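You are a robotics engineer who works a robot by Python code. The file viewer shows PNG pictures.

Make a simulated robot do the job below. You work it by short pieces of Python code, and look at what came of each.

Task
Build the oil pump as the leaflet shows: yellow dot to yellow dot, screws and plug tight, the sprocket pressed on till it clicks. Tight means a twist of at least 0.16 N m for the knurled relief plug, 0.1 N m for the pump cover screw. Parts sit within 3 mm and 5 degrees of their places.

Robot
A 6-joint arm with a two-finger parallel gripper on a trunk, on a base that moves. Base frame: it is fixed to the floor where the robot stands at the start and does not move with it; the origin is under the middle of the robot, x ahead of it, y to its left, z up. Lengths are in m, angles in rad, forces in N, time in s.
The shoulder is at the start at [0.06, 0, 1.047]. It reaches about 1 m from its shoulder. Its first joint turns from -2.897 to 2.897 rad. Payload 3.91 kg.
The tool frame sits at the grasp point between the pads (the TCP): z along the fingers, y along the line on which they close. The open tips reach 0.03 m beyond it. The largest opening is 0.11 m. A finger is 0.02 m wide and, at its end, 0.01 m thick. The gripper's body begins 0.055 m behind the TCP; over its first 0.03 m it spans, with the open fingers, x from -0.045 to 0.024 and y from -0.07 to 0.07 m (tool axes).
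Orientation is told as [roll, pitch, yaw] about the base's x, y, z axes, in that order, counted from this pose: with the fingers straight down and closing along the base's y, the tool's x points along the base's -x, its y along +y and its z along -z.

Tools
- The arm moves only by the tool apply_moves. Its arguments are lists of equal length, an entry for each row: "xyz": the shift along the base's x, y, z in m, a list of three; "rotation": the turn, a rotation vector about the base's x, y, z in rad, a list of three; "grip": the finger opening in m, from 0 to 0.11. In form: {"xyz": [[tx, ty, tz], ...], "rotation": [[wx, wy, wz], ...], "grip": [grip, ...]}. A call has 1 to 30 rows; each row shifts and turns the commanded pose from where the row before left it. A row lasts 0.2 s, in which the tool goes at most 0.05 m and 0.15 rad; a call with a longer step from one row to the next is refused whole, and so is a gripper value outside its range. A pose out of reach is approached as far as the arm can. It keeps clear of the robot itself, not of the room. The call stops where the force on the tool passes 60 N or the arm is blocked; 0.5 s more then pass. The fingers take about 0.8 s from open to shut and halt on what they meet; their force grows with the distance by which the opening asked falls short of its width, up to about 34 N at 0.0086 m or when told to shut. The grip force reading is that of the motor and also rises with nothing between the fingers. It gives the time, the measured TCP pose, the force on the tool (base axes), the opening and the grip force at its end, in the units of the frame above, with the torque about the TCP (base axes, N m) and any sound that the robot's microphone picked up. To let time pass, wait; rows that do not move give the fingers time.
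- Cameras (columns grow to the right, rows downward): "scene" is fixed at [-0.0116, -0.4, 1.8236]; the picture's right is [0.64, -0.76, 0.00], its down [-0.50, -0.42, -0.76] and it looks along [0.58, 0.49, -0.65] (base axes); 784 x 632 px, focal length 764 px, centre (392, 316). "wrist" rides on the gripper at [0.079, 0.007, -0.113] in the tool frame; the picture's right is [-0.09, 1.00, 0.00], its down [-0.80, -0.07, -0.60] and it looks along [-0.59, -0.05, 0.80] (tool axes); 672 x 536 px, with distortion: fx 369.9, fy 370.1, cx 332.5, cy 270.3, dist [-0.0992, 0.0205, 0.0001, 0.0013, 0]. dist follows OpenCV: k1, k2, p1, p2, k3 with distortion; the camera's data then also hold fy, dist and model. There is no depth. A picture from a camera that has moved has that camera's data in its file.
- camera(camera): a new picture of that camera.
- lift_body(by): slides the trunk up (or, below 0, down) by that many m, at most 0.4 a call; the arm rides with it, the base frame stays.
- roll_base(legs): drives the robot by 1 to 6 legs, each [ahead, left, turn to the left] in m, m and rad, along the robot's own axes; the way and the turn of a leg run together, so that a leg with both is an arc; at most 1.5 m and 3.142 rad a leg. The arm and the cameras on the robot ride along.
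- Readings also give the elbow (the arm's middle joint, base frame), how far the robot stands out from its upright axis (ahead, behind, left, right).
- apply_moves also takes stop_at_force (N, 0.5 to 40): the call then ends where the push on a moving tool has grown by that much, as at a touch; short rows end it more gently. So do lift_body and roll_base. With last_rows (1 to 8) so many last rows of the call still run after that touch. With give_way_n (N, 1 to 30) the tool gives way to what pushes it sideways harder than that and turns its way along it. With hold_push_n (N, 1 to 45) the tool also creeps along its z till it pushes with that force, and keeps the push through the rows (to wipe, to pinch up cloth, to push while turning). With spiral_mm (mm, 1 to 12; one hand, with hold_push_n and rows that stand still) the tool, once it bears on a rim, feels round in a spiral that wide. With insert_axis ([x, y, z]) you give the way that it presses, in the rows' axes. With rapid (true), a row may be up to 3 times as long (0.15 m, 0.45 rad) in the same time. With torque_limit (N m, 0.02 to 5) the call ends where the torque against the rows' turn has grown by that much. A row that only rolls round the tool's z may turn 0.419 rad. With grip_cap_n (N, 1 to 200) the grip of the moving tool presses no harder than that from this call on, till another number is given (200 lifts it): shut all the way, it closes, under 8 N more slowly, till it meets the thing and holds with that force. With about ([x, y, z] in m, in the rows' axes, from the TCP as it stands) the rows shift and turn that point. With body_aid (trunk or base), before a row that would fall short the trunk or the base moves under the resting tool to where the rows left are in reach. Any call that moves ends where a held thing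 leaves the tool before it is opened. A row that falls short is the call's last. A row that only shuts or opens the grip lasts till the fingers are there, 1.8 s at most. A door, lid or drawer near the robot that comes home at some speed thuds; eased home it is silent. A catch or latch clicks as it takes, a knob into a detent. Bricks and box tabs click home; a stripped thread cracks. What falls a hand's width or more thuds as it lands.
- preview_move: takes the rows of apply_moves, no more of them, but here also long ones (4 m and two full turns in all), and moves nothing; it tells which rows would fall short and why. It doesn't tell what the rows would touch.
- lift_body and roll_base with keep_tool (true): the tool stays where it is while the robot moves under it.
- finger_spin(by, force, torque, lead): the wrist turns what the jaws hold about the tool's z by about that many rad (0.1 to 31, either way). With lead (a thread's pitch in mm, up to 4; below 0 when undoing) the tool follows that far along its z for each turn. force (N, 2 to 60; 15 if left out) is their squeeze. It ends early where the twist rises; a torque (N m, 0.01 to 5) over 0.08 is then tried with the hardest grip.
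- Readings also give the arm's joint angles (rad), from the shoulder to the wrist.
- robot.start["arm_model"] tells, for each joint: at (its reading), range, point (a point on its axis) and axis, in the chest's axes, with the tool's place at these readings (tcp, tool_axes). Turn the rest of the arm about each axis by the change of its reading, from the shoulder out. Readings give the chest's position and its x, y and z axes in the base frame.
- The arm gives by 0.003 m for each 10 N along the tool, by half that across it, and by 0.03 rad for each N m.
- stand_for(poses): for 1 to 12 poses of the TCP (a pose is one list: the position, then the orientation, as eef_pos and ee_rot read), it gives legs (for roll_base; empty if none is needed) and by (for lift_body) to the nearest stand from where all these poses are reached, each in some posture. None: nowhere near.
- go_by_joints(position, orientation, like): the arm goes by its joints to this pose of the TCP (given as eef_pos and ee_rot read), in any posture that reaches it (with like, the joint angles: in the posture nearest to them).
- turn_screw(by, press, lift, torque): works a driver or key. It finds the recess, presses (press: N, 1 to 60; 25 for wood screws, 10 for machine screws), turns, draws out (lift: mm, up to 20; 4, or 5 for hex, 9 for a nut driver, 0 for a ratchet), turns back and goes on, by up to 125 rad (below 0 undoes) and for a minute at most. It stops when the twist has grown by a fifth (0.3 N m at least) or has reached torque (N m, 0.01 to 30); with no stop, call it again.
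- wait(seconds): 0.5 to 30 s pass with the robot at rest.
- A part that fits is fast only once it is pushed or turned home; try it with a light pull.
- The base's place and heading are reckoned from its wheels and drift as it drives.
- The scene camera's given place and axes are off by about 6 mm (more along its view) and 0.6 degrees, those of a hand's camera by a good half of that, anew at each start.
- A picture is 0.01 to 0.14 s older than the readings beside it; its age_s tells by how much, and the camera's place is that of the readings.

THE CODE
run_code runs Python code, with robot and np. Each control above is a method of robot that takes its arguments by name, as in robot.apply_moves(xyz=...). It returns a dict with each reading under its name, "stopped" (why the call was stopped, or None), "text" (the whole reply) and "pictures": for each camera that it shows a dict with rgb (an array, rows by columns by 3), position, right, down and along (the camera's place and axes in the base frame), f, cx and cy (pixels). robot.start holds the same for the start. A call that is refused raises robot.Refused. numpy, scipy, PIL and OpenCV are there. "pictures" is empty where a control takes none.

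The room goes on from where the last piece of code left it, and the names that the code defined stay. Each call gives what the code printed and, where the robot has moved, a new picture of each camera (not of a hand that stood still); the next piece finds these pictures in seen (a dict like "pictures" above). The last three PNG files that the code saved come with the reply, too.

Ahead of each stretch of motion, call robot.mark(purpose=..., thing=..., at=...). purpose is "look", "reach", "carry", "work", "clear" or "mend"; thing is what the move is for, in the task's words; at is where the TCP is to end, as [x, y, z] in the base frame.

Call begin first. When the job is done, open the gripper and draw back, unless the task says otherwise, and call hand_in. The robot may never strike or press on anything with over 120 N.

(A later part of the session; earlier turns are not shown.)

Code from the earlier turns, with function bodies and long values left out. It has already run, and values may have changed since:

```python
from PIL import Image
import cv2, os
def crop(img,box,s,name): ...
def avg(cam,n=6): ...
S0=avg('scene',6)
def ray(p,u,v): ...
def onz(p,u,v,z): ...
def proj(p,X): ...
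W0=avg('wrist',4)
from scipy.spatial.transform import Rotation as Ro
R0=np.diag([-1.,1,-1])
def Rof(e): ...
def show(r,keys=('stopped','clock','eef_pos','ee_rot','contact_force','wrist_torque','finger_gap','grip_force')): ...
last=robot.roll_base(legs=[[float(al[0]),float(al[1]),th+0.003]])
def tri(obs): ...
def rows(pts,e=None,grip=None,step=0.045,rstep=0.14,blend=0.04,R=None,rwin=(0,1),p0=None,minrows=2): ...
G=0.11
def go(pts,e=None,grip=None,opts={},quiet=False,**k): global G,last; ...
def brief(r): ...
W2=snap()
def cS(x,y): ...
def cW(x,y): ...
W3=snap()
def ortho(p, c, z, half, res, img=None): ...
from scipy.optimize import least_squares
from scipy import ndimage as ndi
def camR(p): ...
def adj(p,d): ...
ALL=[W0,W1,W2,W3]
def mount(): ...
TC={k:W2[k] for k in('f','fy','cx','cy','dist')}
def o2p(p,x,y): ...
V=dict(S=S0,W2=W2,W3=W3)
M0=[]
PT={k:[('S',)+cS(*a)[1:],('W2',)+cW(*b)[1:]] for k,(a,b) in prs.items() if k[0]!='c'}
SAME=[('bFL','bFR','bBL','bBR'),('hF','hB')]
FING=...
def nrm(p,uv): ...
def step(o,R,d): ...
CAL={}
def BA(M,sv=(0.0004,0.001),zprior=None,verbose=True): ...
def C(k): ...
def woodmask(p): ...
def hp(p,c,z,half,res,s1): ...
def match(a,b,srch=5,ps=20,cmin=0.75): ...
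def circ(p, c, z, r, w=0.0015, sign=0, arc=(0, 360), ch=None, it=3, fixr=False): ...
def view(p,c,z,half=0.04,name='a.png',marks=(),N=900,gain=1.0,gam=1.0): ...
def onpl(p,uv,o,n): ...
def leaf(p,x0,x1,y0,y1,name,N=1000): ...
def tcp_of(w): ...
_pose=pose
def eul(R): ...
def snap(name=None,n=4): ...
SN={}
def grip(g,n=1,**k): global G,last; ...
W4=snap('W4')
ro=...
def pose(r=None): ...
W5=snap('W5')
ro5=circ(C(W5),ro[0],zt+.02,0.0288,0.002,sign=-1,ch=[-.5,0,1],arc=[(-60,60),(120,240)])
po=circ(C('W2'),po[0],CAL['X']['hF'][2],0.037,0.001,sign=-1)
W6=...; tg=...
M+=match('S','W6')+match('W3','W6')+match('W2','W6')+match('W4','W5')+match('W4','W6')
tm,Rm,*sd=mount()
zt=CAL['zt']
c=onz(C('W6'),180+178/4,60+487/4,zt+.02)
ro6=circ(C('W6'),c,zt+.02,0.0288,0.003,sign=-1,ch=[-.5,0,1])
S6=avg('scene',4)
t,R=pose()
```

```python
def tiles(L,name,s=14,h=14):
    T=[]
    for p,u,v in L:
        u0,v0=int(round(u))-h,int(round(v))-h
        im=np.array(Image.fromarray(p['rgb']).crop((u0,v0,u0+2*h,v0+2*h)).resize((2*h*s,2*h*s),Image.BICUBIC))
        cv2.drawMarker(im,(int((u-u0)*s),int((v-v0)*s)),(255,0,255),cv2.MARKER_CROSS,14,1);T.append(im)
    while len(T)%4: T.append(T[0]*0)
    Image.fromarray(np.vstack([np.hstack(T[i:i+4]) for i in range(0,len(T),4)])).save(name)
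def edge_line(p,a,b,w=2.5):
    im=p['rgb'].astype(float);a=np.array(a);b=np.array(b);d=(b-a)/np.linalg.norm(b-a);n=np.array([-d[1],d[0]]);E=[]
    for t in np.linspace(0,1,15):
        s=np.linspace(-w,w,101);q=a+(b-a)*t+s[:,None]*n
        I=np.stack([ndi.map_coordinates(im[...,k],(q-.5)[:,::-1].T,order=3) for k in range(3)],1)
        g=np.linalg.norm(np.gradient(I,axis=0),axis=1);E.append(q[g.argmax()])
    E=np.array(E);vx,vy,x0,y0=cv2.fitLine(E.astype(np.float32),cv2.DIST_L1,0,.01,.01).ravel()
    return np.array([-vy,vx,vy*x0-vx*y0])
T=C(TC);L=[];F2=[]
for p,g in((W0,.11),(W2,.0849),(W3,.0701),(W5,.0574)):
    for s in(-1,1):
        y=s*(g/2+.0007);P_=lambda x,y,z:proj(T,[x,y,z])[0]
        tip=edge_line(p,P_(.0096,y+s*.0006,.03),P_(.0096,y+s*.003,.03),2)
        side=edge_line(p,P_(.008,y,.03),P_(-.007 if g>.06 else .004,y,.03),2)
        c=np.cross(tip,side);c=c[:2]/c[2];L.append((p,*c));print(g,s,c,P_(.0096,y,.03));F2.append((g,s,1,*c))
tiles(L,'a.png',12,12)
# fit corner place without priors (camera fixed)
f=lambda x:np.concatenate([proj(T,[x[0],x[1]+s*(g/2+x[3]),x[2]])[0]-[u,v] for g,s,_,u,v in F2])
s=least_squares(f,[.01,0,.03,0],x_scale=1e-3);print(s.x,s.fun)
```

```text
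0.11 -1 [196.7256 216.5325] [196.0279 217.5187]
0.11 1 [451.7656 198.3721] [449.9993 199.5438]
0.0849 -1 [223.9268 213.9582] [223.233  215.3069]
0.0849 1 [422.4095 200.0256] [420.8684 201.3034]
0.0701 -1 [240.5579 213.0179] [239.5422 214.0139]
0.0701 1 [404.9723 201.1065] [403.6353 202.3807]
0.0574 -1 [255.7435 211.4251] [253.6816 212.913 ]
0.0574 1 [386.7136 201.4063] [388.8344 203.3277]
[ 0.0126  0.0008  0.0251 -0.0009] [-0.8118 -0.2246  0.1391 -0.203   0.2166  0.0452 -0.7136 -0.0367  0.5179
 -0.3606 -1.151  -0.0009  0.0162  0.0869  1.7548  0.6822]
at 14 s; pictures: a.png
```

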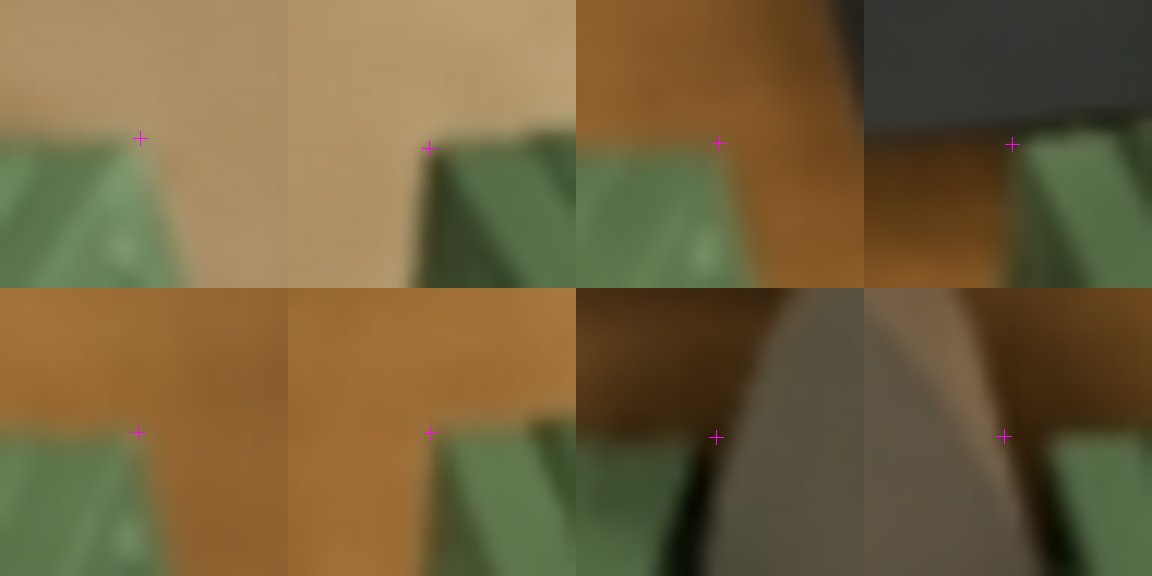

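```python
FING=F2[:6]+[f for f in FING if f[2]==-1]
TC.update(position=tm,right=Rm[:,0],down=Rm[:,1],along=Rm[:,2])
BA(M+M0,sv=(0.0008,0.001));zt=CAL['zt']
ro6=circ(C('W6'),ro6[0],zt+.02,0.0288,0.002,sign=-1,ch=[-.5,0,1]);print(ro6)
CMD=list(pose())
def rows(pts,Rb,grip,pa,Ra,step=0.045,rstep=0.14,blend=0.04,rwin=(0,1),minrows=2,acc=0.012,acc2=None):
    W=[pa]+[np.array(p,float) for p in pts];D=[W[0]]
    for i in range(1,len(W)-1):
        a,b,c=W[i-1],W[i],W[i+1];la,lc=np.linalg.norm(b-a),np.linalg.norm(c-b)
        bl=blend[i-1] if hasattr(blend,'__len__') else blend
        s=b+(a-b)/la*min(bl,la*(0.5 if i>1 else 0.9));t=b+(c-b)/lc*min(bl,lc*(0.5 if i<len(W)-2 else 0.9))
        for u in np.linspace(0,1,12): D.append((1-u)**2*s+2*u*(1-u)*b+u*u*t)
    D.append(W[-1]);D=np.array(D)
    s=np.r_[0,np.cumsum(np.linalg.norm(np.diff(D,axis=0),axis=1))];L=max(s[-1],1e-9)
    rv=Ro.from_matrix(Rb@Ra.T).as_rotvec();acc2=acc2 or acc
    for n in range(minrows,300):
        w=np.minimum(step,np.minimum((np.arange(n)+0.5)*acc,(n-np.arange(n)-0.5)*acc2));f=np.r_[0,np.cumsum(w)/w.sum()]
        g=np.clip((f-rwin[0])/(rwin[1]-rwin[0]),0,1)
        if w.sum()>=L and np.diff(g).max()*np.linalg.norm(rv)<=rstep: break
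    Q=np.stack([np.interp(f*L,s,D[:,k]) for k in range(3)],1)
    gl=[float(grip(x)) for x in f[1:]] if callable(grip) else [float(grip)]*n
    return dict(xyz=np.diff(Q,axis=0).tolist(),rotation=np.outer(np.diff(g),rv).tolist(),grip=gl)
def run(rw,quiet=False,**opts):
    global last,G
    n=len(rw['grip'])
    for i in range(0,n,30):
        part={a:b[i:i+30] for a,b in rw.items()}
        last=robot.apply_moves(**part,**opts);G=part['grip'][-1]
        CMD[0]=CMD[0]+np.sum(part['xyz'],0)
        for w in part['rotation']: CMD[1]=Ro.from_rotvec(w).as_matrix()@CMD[1]
        if last['stopped'] or 'now the measured' in last['text'] or 'hold_push_n' in opts or 'give_way_n' in opts:
            CMD[:]=pose()
            if last['stopped']: break
    if not quiet: brief(last)
    return last
def go(pts,e=None,grip=None,opts={},R=None,**k):
    Rb=R if R is not None else (CMD[1] if e is None else Rof(e))
    return run(rows(pts,Rb,G if grip is None else grip,CMD[0],CMD[1],**k),**opts)
def rel(d,w=(0,0,0),grip=None,opts={},**k):
    return go([CMD[0]+d],R=Ro.from_rotvec(w).as_matrix()@CMD[1],grip=grip,opts=opts,**k)
tg=np.r_[ro6[0][:2],zt+0.02+0.03-0.0135]
robot.mark(purpose='mend',thing='outer rotor',at=tg.tolist())
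go([tg+[0,0,0.075],tg],e=[0,0,-0.2],grip=0.07,blend=0.05,acc2=0.007)
W7=snap('W7')
ro7=circ(C(W7),ro6[0],zt+.02,0.0288,0.002,sign=-1,ch=[-.5,0,1],arc=[(-60,60),(120,240)]);print(ro7)
t,R=tcp_of(W7);print(R.T@(ro7[0]-t))
```

```text
he [ 0.0028 -0.0011 -0.0013  0.0034  0.0068 -0.0082] [0.0002 0.0004 0.0011 0.0007 0.001  0.0012]
S [ 0.0092 -0.0013 -0.0018 -0.0069 -0.0049 -0.003 ]
zt 0.8590015421226883 0.001304494646628609 fg [-0.0003  0.0007  0.    ]
{'prior': 0.72, 'view': 0.68, 'SW2': 0.55, 'SW3': 0.48, 'W2W3': 0.32, 'SW4': 0.63, 'W3W4': 0.37, 'W2W4': 0.36, 'SW6': 0.47, 'W3W6': 0.46, 'W2W6': 0.38, 'W4W5': 0.38, 'W4W6': 0.51, 'pts': 0.52, 'same': 0.19, 'fing': 0.43, 'fs': 0.64}
W2 [ 0.0001 -0.0002  0.0006 -0.0005  0.      0.0007]
W3 [ 0.0001  0.0006  0.0012  0.0005 -0.0008 -0.0001]
W4 [ 0.0003  0.0005 -0.0004 -0.      0.0002  0.0012]
W6 [ 0.0002 -0.0005 -0.0017  0.0001  0.0009 -0.0006]
W5 [-0.0002 -0.0003 -0.0004 -0.0001 -0.     -0.0008]
{'bFL': array([0.6779, 0.2743, 0.874 ]), 'bFR': array([0.6528, 0.1101, 0.874 ]), 'bBL': array([0.7927, 0.2563, 0.874 ]), 'bBR': array([0.7672, 0.0924, 0.8739]), 'dot': array([0.6744, 0.2109, 0.8695]), 'hF': array([0.6793, 0.1898, 0.9212]), 'hB': array([0.7654, 0.1766, 0.9212]), 'tower': array([0.7134, 0.1243, 0.9247]), 'pocket': array([0.7209, 0.1836, 0.9224]), 'shaft': array([0.7221, 0.1799, 0.9014])}
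(array([ 0.7252, -0.172 ,  0.879 ]), 0.02904, 6e-05)
clock: 15.4 | eef_pos: [0.7228, -0.1714, 0.8961] | ee_rot: [0.0, 0.001, -0.198] | contact_force: [-0.3, -0.1, -0.1] | wrist_torque: [-0.01, 0.0, -0.01] | finger_gap: 0.0699 | grip_force: 0.2 | joint angles: [0.379, 0.754, 0.0, 1.611, 0.0, 0.777, -0.347] | joints allow a turn about the tool's z of: [3.316, -2.618]
W7 tcp [ 0.7235 -0.1706  0.8968] [ 0.001  -0.0005 -0.1994]
(array([ 0.7253, -0.1706,  0.879 ]), 0.02902, 6e-05)
[-0.0017  0.0003  0.0178]
at 15 s; pictures: scene, wrist
```

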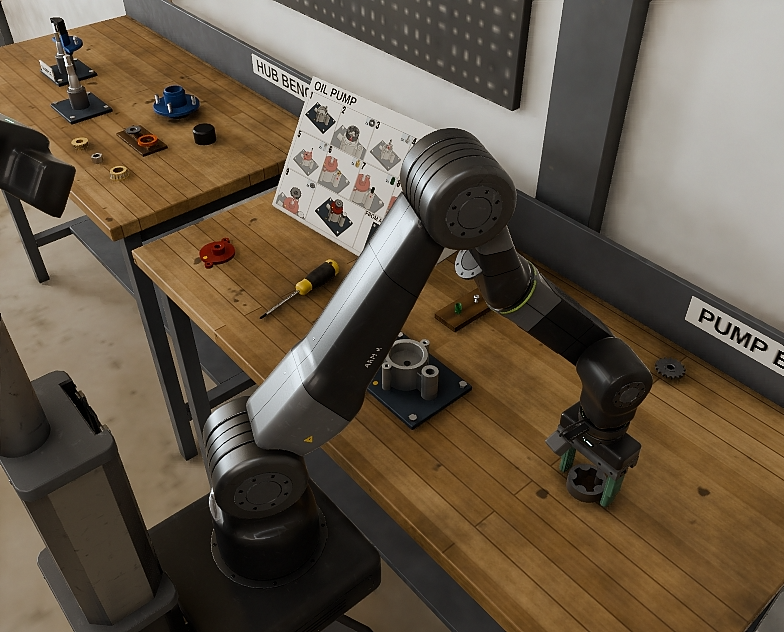

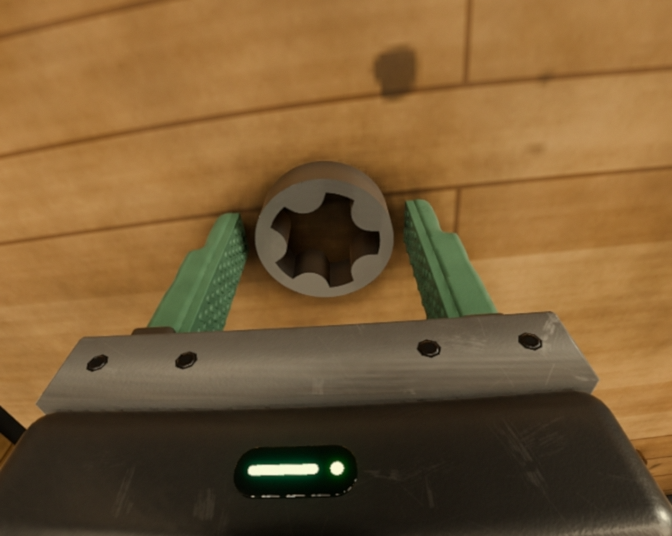

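```python
def TV(w):
    # the picture as seen in a tool-fixed frame (x ahead, y left, z up at yaw 0; origin TCP)
    q=C(TC)
    for k in('position','right','down','along'): q[k]=R0@q[k]
    q['rgb']=w['rgb'];return q
grip(0.0,2)
W8=snap('W8')
robot.mark(purpose='carry',thing='outer rotor',at=(CMD[0]+[0,0,.012]).tolist())
rel([0,0,0.012],acc=0.003)
W9=snap('W9')
for w in(W8,W9): print(circ(TV(w),[0.0017,0],-0.0178,0.029,0.003,sign=-1,ch=[-.5,0,1],arc=[(-60,60),(120,240)]))
crop(W8['rgb'],(200,130,460,330),4,'a.png');crop(W9['rgb'],(200,130,460,330),4,'b.png')
```

```text
clock: 17.0 | eef_pos: [0.724, -0.1708, 0.8972] | ee_rot: [0.0, 0.004, -0.2] | contact_force: [-1.2, 0.8, 0.4] | mean force: [-0.22, 0.12, 0.01] | wrist_torque: [-0.03, -0.03, 0.0] | finger_gap: 0.0574 | grip_force: 34.5 | joint angles: [0.379, 0.754, 0.0, 1.606, -0.002, 0.782, -0.344] | joints allow a turn about the tool's z of: [3.316, -2.618]
W8 tcp [ 0.7237 -0.1729  0.8969] [-0.0018  0.003  -0.2   ]
clock: 18.3 | eef_pos: [0.725, -0.1712, 0.9095] | ee_rot: [0.0, 0.004, -0.198] | contact_force: [0.1, -0.5, -2.6] | wrist_torque: [0.0, -0.01, 0.04] | finger_gap: 0.0574 | grip_force: 33.9 | joint angles: [0.375, 0.733, 0.0, 1.599, -0.002, 0.812, -0.342] | joints allow a turn about the tool's z of: [3.316, -2.618]
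W9 tcp [ 0.7256 -0.1711  0.9088] [ 0.0015  0.0042 -0.2008]
(array([ 0.001 ,  0.0001, -0.0178]), 0.02893, 5e-05)
(array([ 0.001 ,  0.    , -0.0178]), 0.02891, 6e-05)
at 18 s; pictures: scene, wrist, a.png, b.png
```

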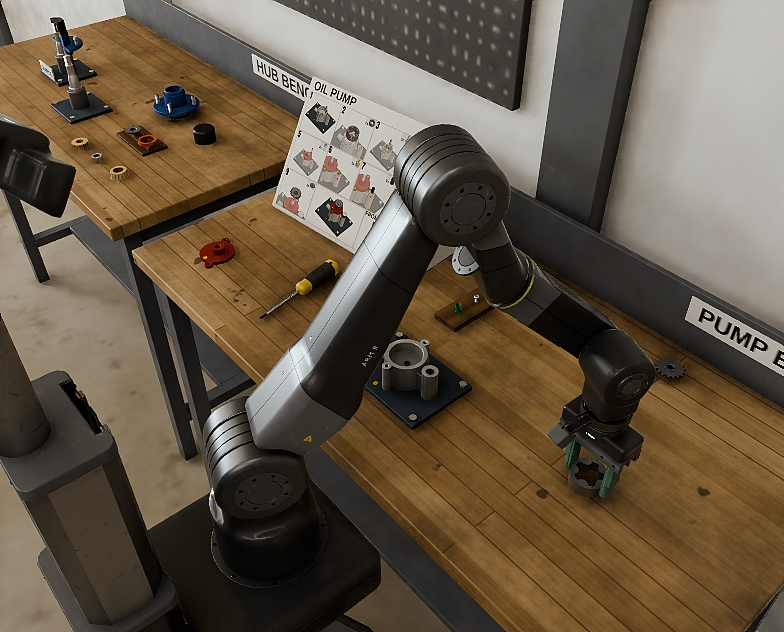

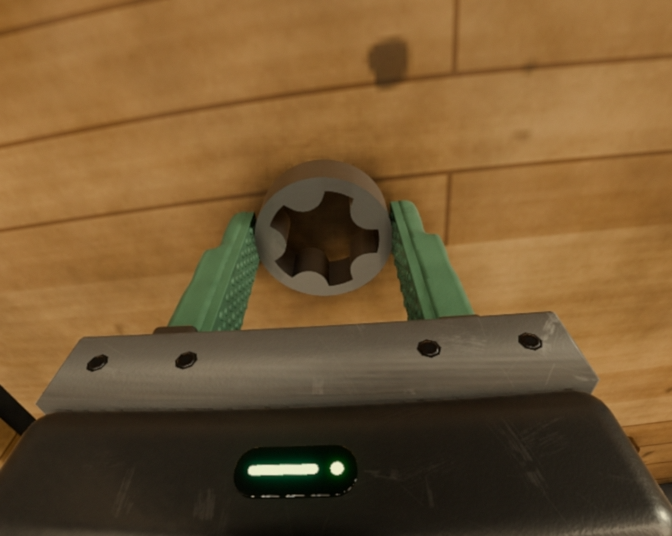

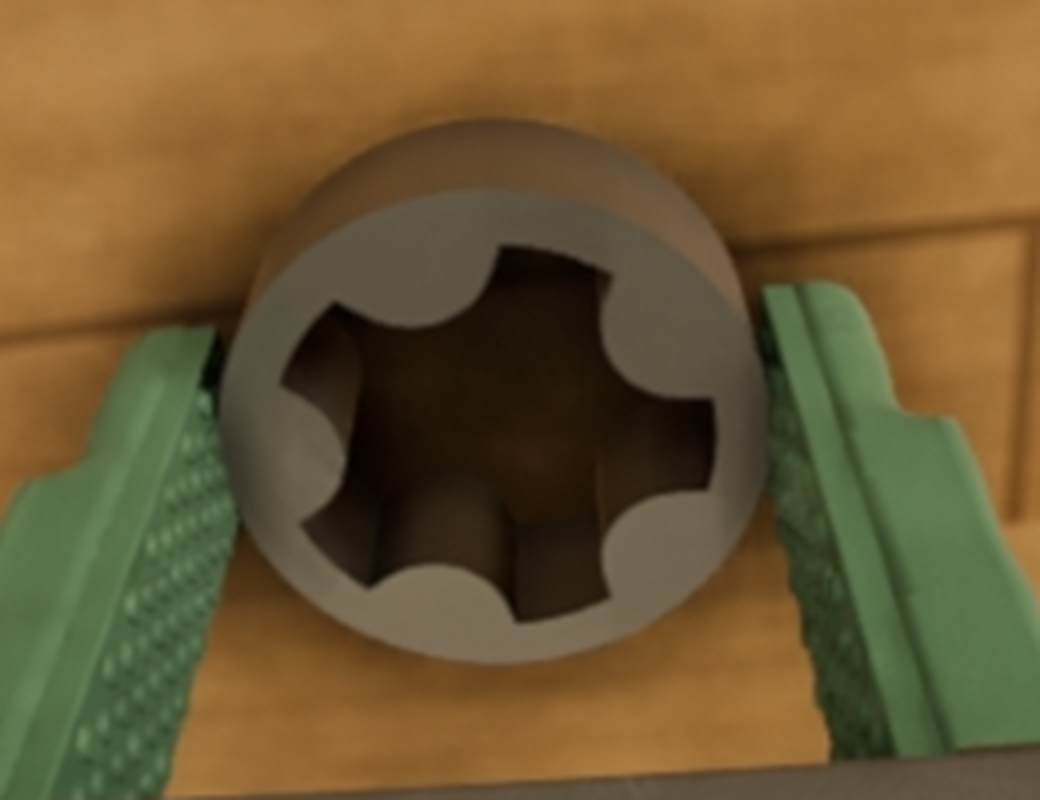

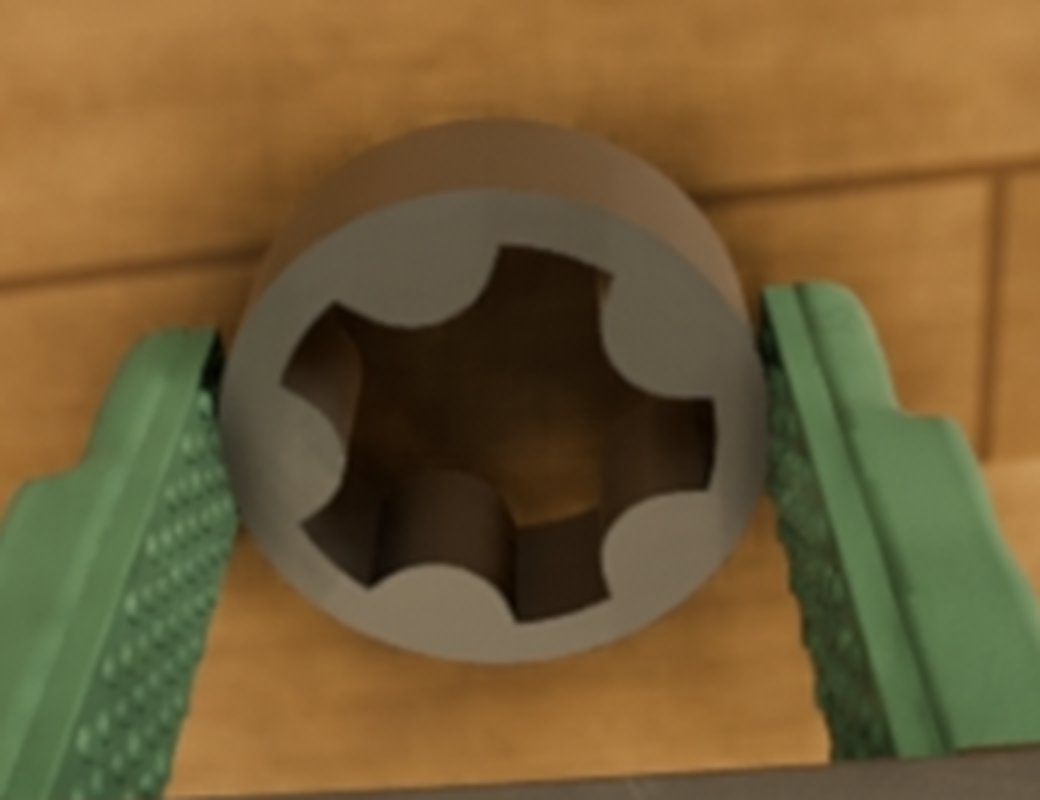

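```python
zp=CAL['X']['hF'][2]
po=circ(C('W2'),po[0],zp,0.037,0.0015,sign=-1);print(po)
off=np.array([0.001,0,-0.0178]);yaw=-0.2+np.radians(5.2)
Rz=lambda a:Ro.from_euler('z',a).as_matrix()
tg=np.r_[(po[0]-Rz(yaw)@off)[:2],zp+0.007+0.0378]
robot.mark(purpose='carry',thing='outer rotor',at=tg.tolist())
go([[0.724,0.02,0.985],[tg[0],tg[1],0.985],tg],e=[0,0,yaw],blend=[0.05,0.03],acc=0.004,step=0.028)
W10=snap('W10');crop(W10['rgb'],(180,60,480,340),4,'a.png')
print(circ(TV(W10),[0.001,0],-0.0178,0.029,0.001,arc=[(-60,60),(120,240)]))
```

```text
(array([0.7228, 0.1832, 0.9212]), 0.03711, 7e-05)
clock: 23.7 | eef_pos: [0.7206, 0.1854, 0.9668] | ee_rot: [-0.001, 0.004, -0.109] | contact_force: [-1.0, -0.4, -3.0] | wrist_torque: [-0.02, 0.01, 0.01] | finger_gap: 0.0574 | grip_force: 34.1 | joint angles: [-0.483, 0.449, 0.0, 1.88, 0.0, 0.817, 0.424] | joints allow a turn about the tool's z of: [2.443, -3.316]
W10 tcp [0.7222 0.1848 0.967 ] [-0.0007  0.0033 -0.1079]
(array([ 0.001 ,  0.0001, -0.0178]), 0.02889, 6e-05)
at 24 s; pictures: scene, wrist, a.png
```

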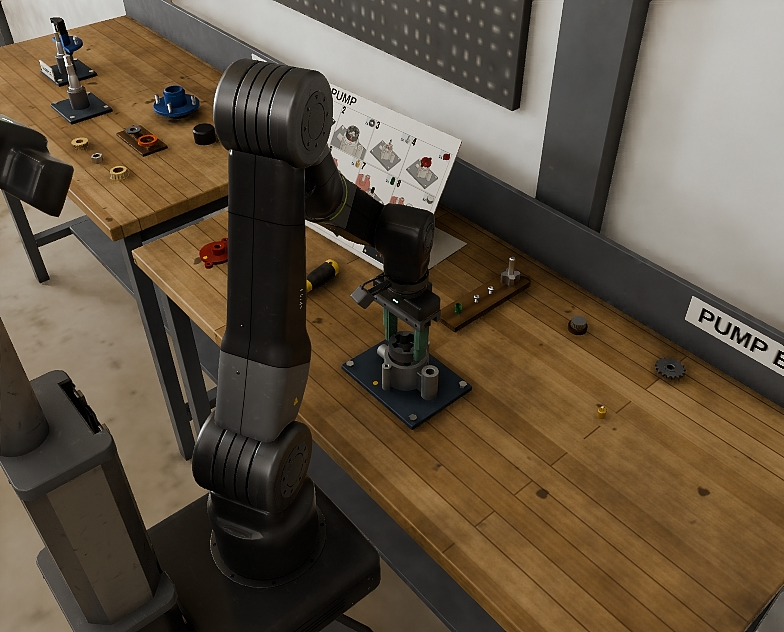

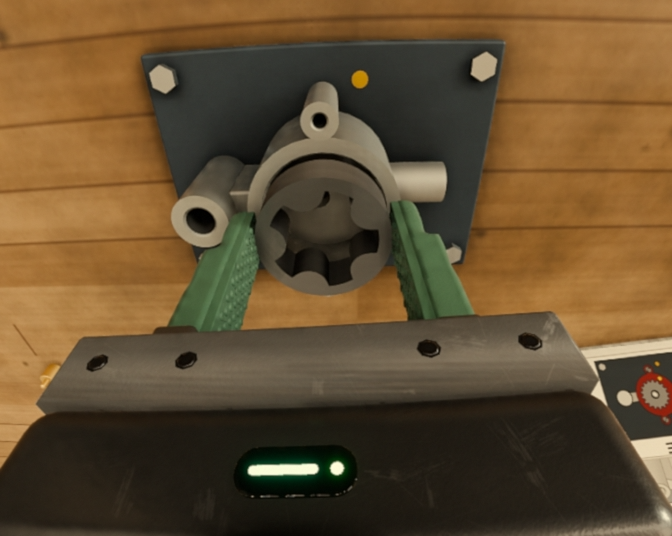

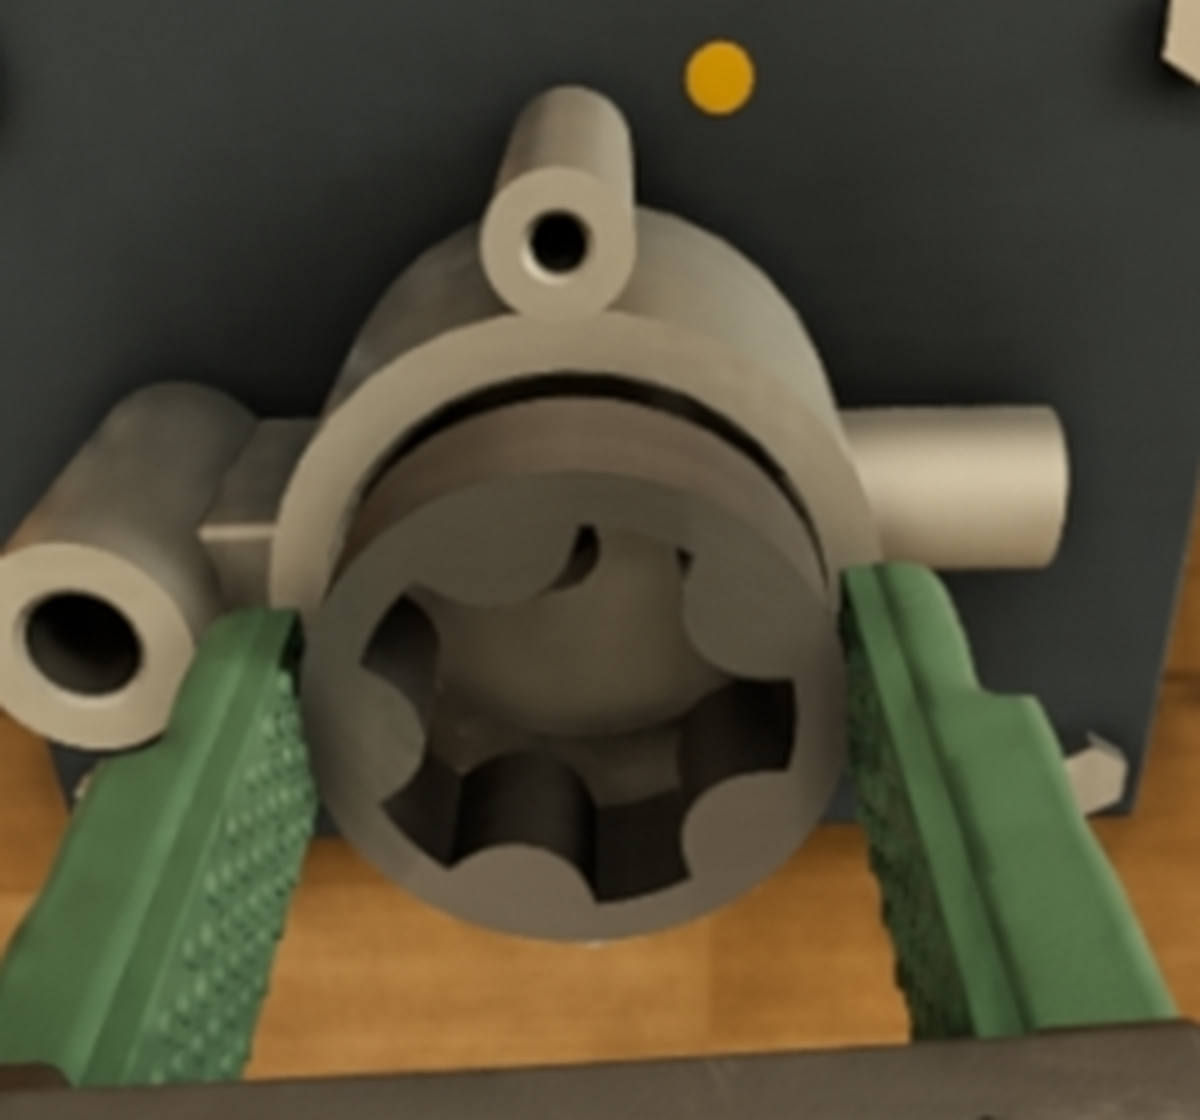

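```python
def blob(p,X,half,fn,thr=0.6):
    res=0.0001;o=ortho(p,X,X[2],half,res).astype(float);g=fn(o);n=g.shape[0]
    hi=np.median(g[n//2-15:n//2+15,n//2-15:n//2+15]);lo=np.percentile(g,20)
    lab,_=ndi.label(g>lo+(hi-lo)*thr);m=lab==lab[n//2,n//2]
    i,j=ndi.center_of_mass(m)
    return np.array([X[0]+half-(i+.5)*res,X[1]+half-(j+.5)*res,X[2]]),np.sqrt(m.sum()/np.pi)*res
def lmk(p,names,vb=False):
    out={}
    for k in names:
        X=CAL['X'][k]
        if k[0]=='b':
            c,r=blob(p,X,0.011,lambda o:o[...,2],0.72);ok=abs(r-0.0068)<0.0005
        elif k=='dot':
            c,r=blob(p,X,0.009,lambda o:o[...,0],0.5);ok=abs(r-0.0046)<0.0004
        elif k=='tower':
            c,r,e=circ(p,X,X[2],0.0141,0.002,sign=-1);ok=e<0.00015
        elif k=='hF':
            c,r,e=circ(p,X,X[2],0.0082,0.002,sign=-1,arc=(35,310));ok=e<0.00015
        elif k=='hB':
            c,r,e=circ(p,X,X[2],0.0082,0.002,sign=-1,ch=[0,0,1],arc=(-145,130));ok=e<0.00015
        elif k=='pocket':
            c,r,e=circ(p,X,X[2],0.0371,0.002,sign=-1,arc=[(95,155),(190,255)] if p['position'][2]<1.12 else (0,360),fixr=True);ok=e<0.00015
        if vb: print(k,c,round(r,5),ok)
        if ok: out[k]=proj(p,c)[0]
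    return out
V['W10']=W10
M+=match('S','W10')+match('W2','W10')+match('W6','W10')
CAL['X']['pocket']=po[0]
for v,names in(('W2',['bFL','bFR','bBL','bBR','dot','hF','hB','tower','pocket']),('W10',['bFL','bFR','dot','hF','tower','pocket'])):
    for k,uv in lmk(C(v),names,True).items(): PT[k]=[o for o in PT[k] if o[0]!=v]+[(v,*uv)]
PT['pocket']=[o for o in PT['pocket'] if o[0]!='S'];SAME[1]=('hF','hB','pocket')
tm,Rm,*sd=mount();TC.update(position=tm,right=Rm[:,0],down=Rm[:,1],along=Rm[:,2]);print(tm,sd)
BA(M+M0,sv=(0.0008,0.001));zt=CAL['zt']
def T_of(w,d): return tcp_of(adj(w,d))
t,R=T_of(W10,CAL['view']['W10']);print(t,eul(R))
t8,R8=tcp_of(W8);print(t8[2]-zt-.02)
for zz in(-0.0172,-0.0178,-0.0184):
    q=circ(TV(W9),[0.001,0],zz,0.029,0.002,sign=-1,ch=[-.5,0,1],arc=[(-60,60),(120,240)]);print(q, t+R@R0@(q[0]-[0,0,.02])-CAL['X']['pocket'])
print(circ(C('W3'),ro[0],zt+.02,0.0288,0.002,sign=-1,ch=[-.5,0,1],arc=[(-60,60),(120,240)]),circ(C('W5'),ro5[0],zt+.02,0.0288,0.002,sign=-1,ch=[-.5,0,1],arc=[(-60,60),(120,240)]))
```

```text
S W10 55
W2 W10 52
W6 W10 21
bFL [0.6782 0.2742 0.874 ] 0.00642 True
bFR [0.6528 0.1101 0.874 ] 0.0064 True
bBL [0.7929 0.2565 0.874 ] 0.00641 True
bBR [0.7675 0.0923 0.8739] 0.0064 True
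dot [0.6745 0.211  0.8695] 0.00435 True
hF [0.6798 0.1898 0.9212] 0.00813 True
hB [0.7657 0.1766 0.9212] 0.00821 True
tower [0.7138 0.1238 0.9247] 0.01418 True
pocket [0.7228 0.1832 0.9212] 0.0371 True
bFL [0.6795 0.2753 0.874 ] 0.00638 True
bFR [0.6543 0.1109 0.874 ] 0.00641 True
dot [0.6758 0.2119 0.8695] 0.00437 True
hF [0.6812 0.1908 0.9212] 0.00811 True
tower [0.7154 0.1246 0.9247] 0.01414 True
pocket [0.7243 0.1842 0.9212] 0.0371 True
[ 0.0792  0.0071 -0.1134] [array([0.001 , 0.001 , 0.0006]), array([0.0013, 0.0009, 0.0013])]
he [ 0.0029 -0.0014 -0.0012  0.0035  0.0064 -0.0078] [0.0002 0.0004 0.0011 0.0006 0.001  0.0011]
S [ 0.0088 -0.0014 -0.0025 -0.0069 -0.0048 -0.0028]
zt 0.8586236303636453 0.0012437720825045485 fg [-0.0004  0.0006  0.    ]
{'prior': 0.7, 'view': 0.7, 'SW2': 0.55, 'SW3': 0.48, 'W2W3': 0.32, 'SW4': 0.63, 'W3W4': 0.37, 'W2W4': 0.36, 'SW6': 0.47, 'W3W6': 0.46, 'W2W6': 0.38, 'W4W5': 0.38, 'W4W6': 0.51, 'SW10': 0.46, 'W2W10': 0.29, 'W6W10': 0.32, 'pts': 0.24, 'same': 0.12, 'fing': 0.48, 'fs': 0.62}
W2 [ 0.0005 -0.      0.0006 -0.0006  0.0002  0.0006]
W3 [ 0.0002  0.0007  0.0012  0.0005 -0.0007 -0.0002]
W4 [ 0.0003  0.0005 -0.0002 -0.      0.0003  0.001 ]
W6 [ 0.0003 -0.0003 -0.0016  0.0001  0.001  -0.0007]
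W5 [-0.0001 -0.0002 -0.0003 -0.0001  0.0001 -0.0009]
W10 [-0.0008 -0.0009 -0.0002  0.0002 -0.0006  0.0008]
{'bFL': array([0.6783, 0.2747, 0.8737]), 'bFR': array([0.6529, 0.1106, 0.8737]), 'bBL': array([0.7931, 0.2571, 0.8737]), 'bBR': array([0.7674, 0.0927, 0.8737]), 'dot': array([0.6746, 0.2115, 0.869 ]), 'hF': array([0.68  , 0.1903, 0.9205]), 'hB': array([0.7661, 0.1771, 0.9205]), 'tower': array([0.7139, 0.1243, 0.9247]), 'pocket': array([0.7231, 0.1837, 0.9205]), 'shaft': array([0.7223, 0.1804, 0.9011])}
[0.7209 0.1843 0.9666] [-0.0008  0.0038 -0.1087]
0.018310703672015278
(array([ 0.0006,  0.0001, -0.0172]), 0.02874, 6e-05) [-0.0018  0.0006  0.0089]
(array([ 0.001 ,  0.    , -0.0178]), 0.02887, 6e-05) [-0.0014  0.0005  0.0083]
(array([ 0.0013, -0.    , -0.0184]), 0.02901, 6e-05) [-0.001   0.0004  0.0077]
(array([ 0.7263, -0.1754,  0.8786]), 0.02905, 4e-05) (array([ 0.7262, -0.1743,  0.8786]), 0.02901, 4e-05)
at 24 s; pictures: none, as the robot has not moved
```

```python
a=CMD[0]+[0.001,-0.0004,-0.004];b=a+[0,0,-0.0108]
robot.mark(purpose='carry',thing='outer rotor',at=b.tolist())
go([a,b],blend=0.002,acc=0.002,step=0.0025,opts=dict(stop_at_force=4))
def loc(w,names=('bFL','bFR','dot','hF','tower'),vb=True):
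    d=np.zeros(6)
    for it in range(2):
        o=lmk(adj(adj(w,d),CAL['he']),names)
        f=lambda d:np.r_[np.concatenate([(proj(adj(adj(w,d),CAL['he']),CAL['X'][k])[0]-uv)/0.15 for k,uv in o.items()]),d[:3]/.0008,d[3:]/.001]
        s=least_squares(f,d,x_scale=1e-3,loss='soft_l1');d=s.x
    t,R=T_of(w,d);q=adj(adj(w,d),CAL['he']);q['t'],q['Rt']=t,R
    if vb: print('loc',list(o),t,eul(R),'res',round(float(np.sqrt(np.mean(s.fun[:-6]**2)))*.15,2),'cmd',CMD[0],eul(CMD[1]))
    return q
W11=snap('W11');q=loc(W11);crop(W11['rgb'],(180,60,480,340),4,'a.png')
```

```text
clock: 25.5 | eef_pos: [0.7205, 0.1832, 0.9534] | ee_rot: [-0.001, 0.004, -0.109] | contact_force: [-0.1, -0.8, -2.4] | wrist_torque: [0.02, -0.04, 0.02] | finger_gap: 0.0574 | grip_force: 33.9 | joint angles: [-0.48, 0.48, 0.0, 1.89, 0.0, 0.775, 0.421] | joints allow a turn about the tool's z of: [2.443, -3.316]
W11 tcp [0.7227 0.1836 0.9524] [-0.0004  0.005  -0.1087]
loc ['bFL', 'bFR', 'dot', 'hF', 'tower'] [0.722  0.1838 0.9527] [-0.0005  0.0045 -0.1088] res 0.06 cmd [0.7228 0.1829 0.9512] [ 0.      0.     -0.1092]
at 25 s; pictures: scene, wrist, a.png
```

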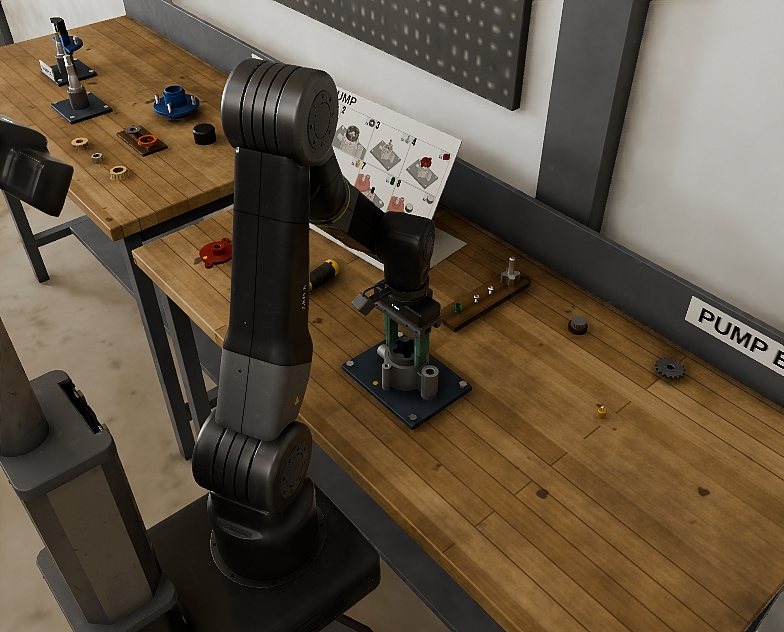

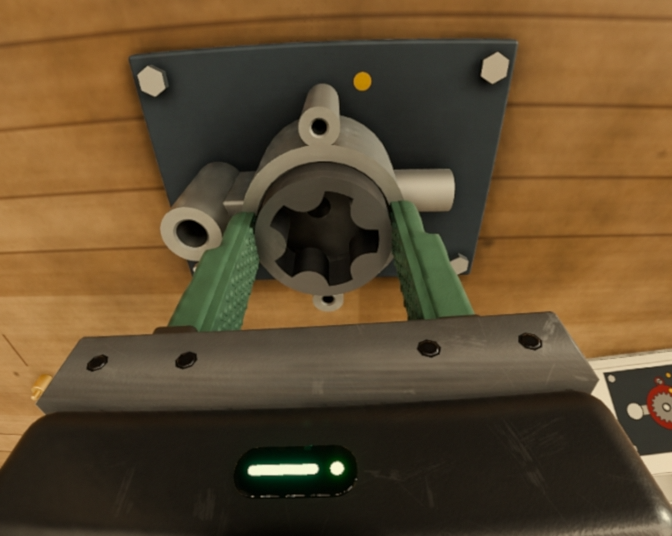

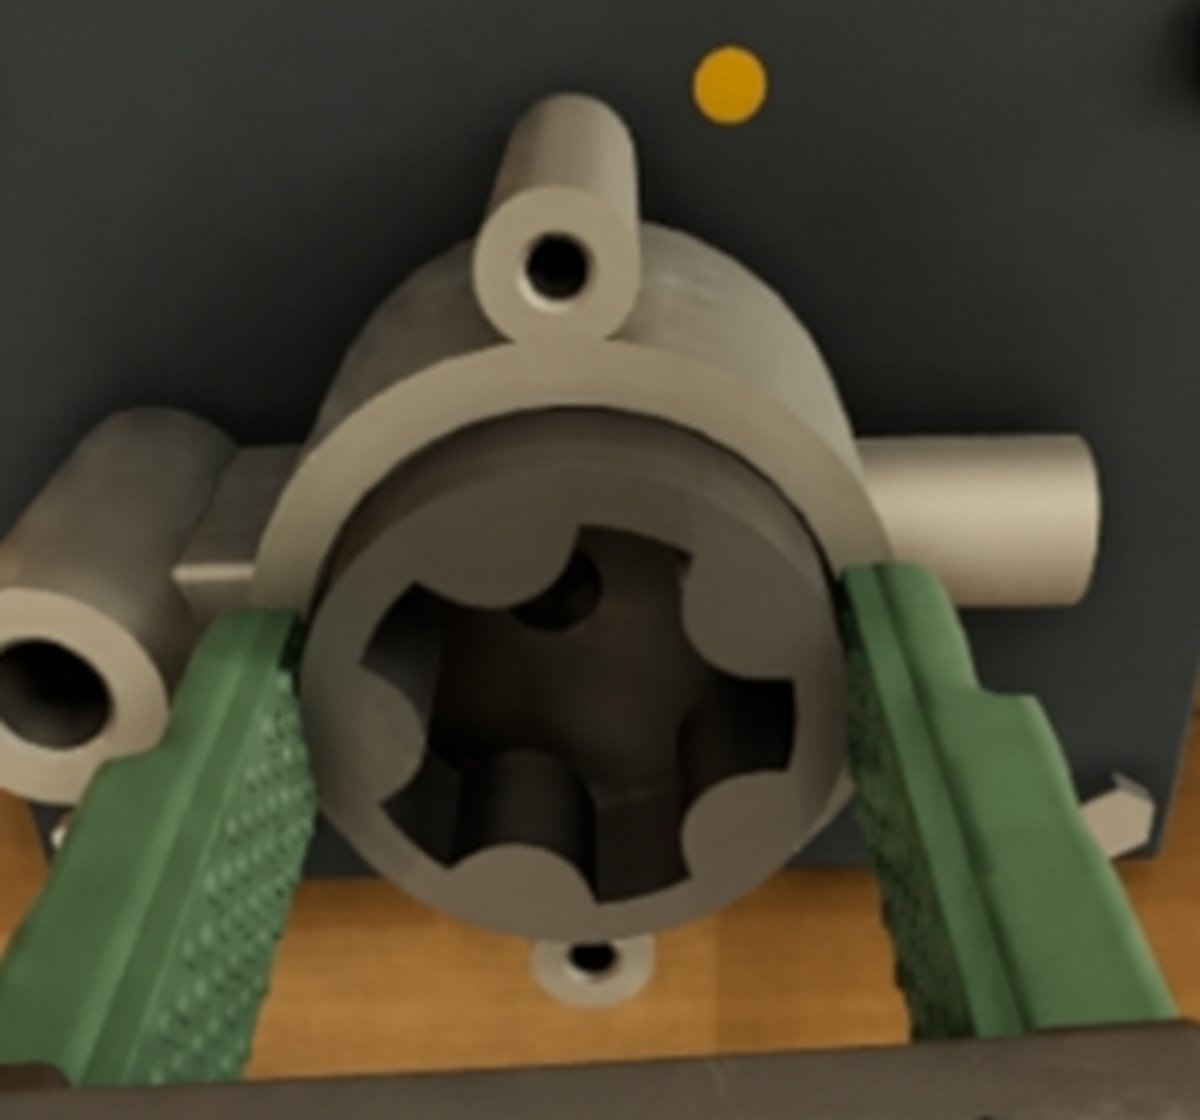

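```python
robot.mark(purpose='clear',thing='outer rotor',at=CMD[0].tolist())
grip(0.064,2)
W12=snap('W12');q=loc(W12,('bFL','bFR','dot','hF','tower','hB'));crop(W12['rgb'],(180,60,480,340),4,'a.png')
PK=CAL['X']['pocket'];zp=PK[2]
view(q,PK,zp,0.04,'b.png',[(PK,0.029),(PK,0.0234)],gain=1.4)
Sc=C('S')
for h in(0.028,0.030,0.032,0.034): print(onz(Sc,510.5,274.5,zt+h))
crop(S0['rgb'],(480,245,540,305),16,'c.png')
```

```text
clock: 26.4 | eef_pos: [0.7206, 0.1829, 0.953] | ee_rot: [-0.001, 0.004, -0.109] | contact_force: [0.0, -0.1, 0.1] | mean force: [-0.51, 0.03, -0.71] | wrist_torque: [0.03, -0.01, -0.03] | finger_gap: 0.0643 | grip_force: 0.1 | joint angles: [-0.48, 0.482, 0.0, 1.888, 0.002, 0.775, 0.421] | joints allow a turn about the tool's z of: [2.443, -3.316]
W12 tcp [0.7227 0.1833 0.952 ] [-0.0006  0.006  -0.1087]
loc ['bFL', 'bFR', 'dot', 'hF', 'tower', 'hB'] [0.722  0.1834 0.9522] [-0.0009  0.0052 -0.1088] res 0.07 cmd [0.7228 0.1829 0.9512] [ 0.      0.     -0.1092]
[1.0605 0.1925 0.8866]
[1.0583 0.1913 0.8886]
[1.056  0.19   0.8906]
[1.0537 0.1887 0.8926]
at 26 s; pictures: scene, wrist, a.png, b.png, c.png
```

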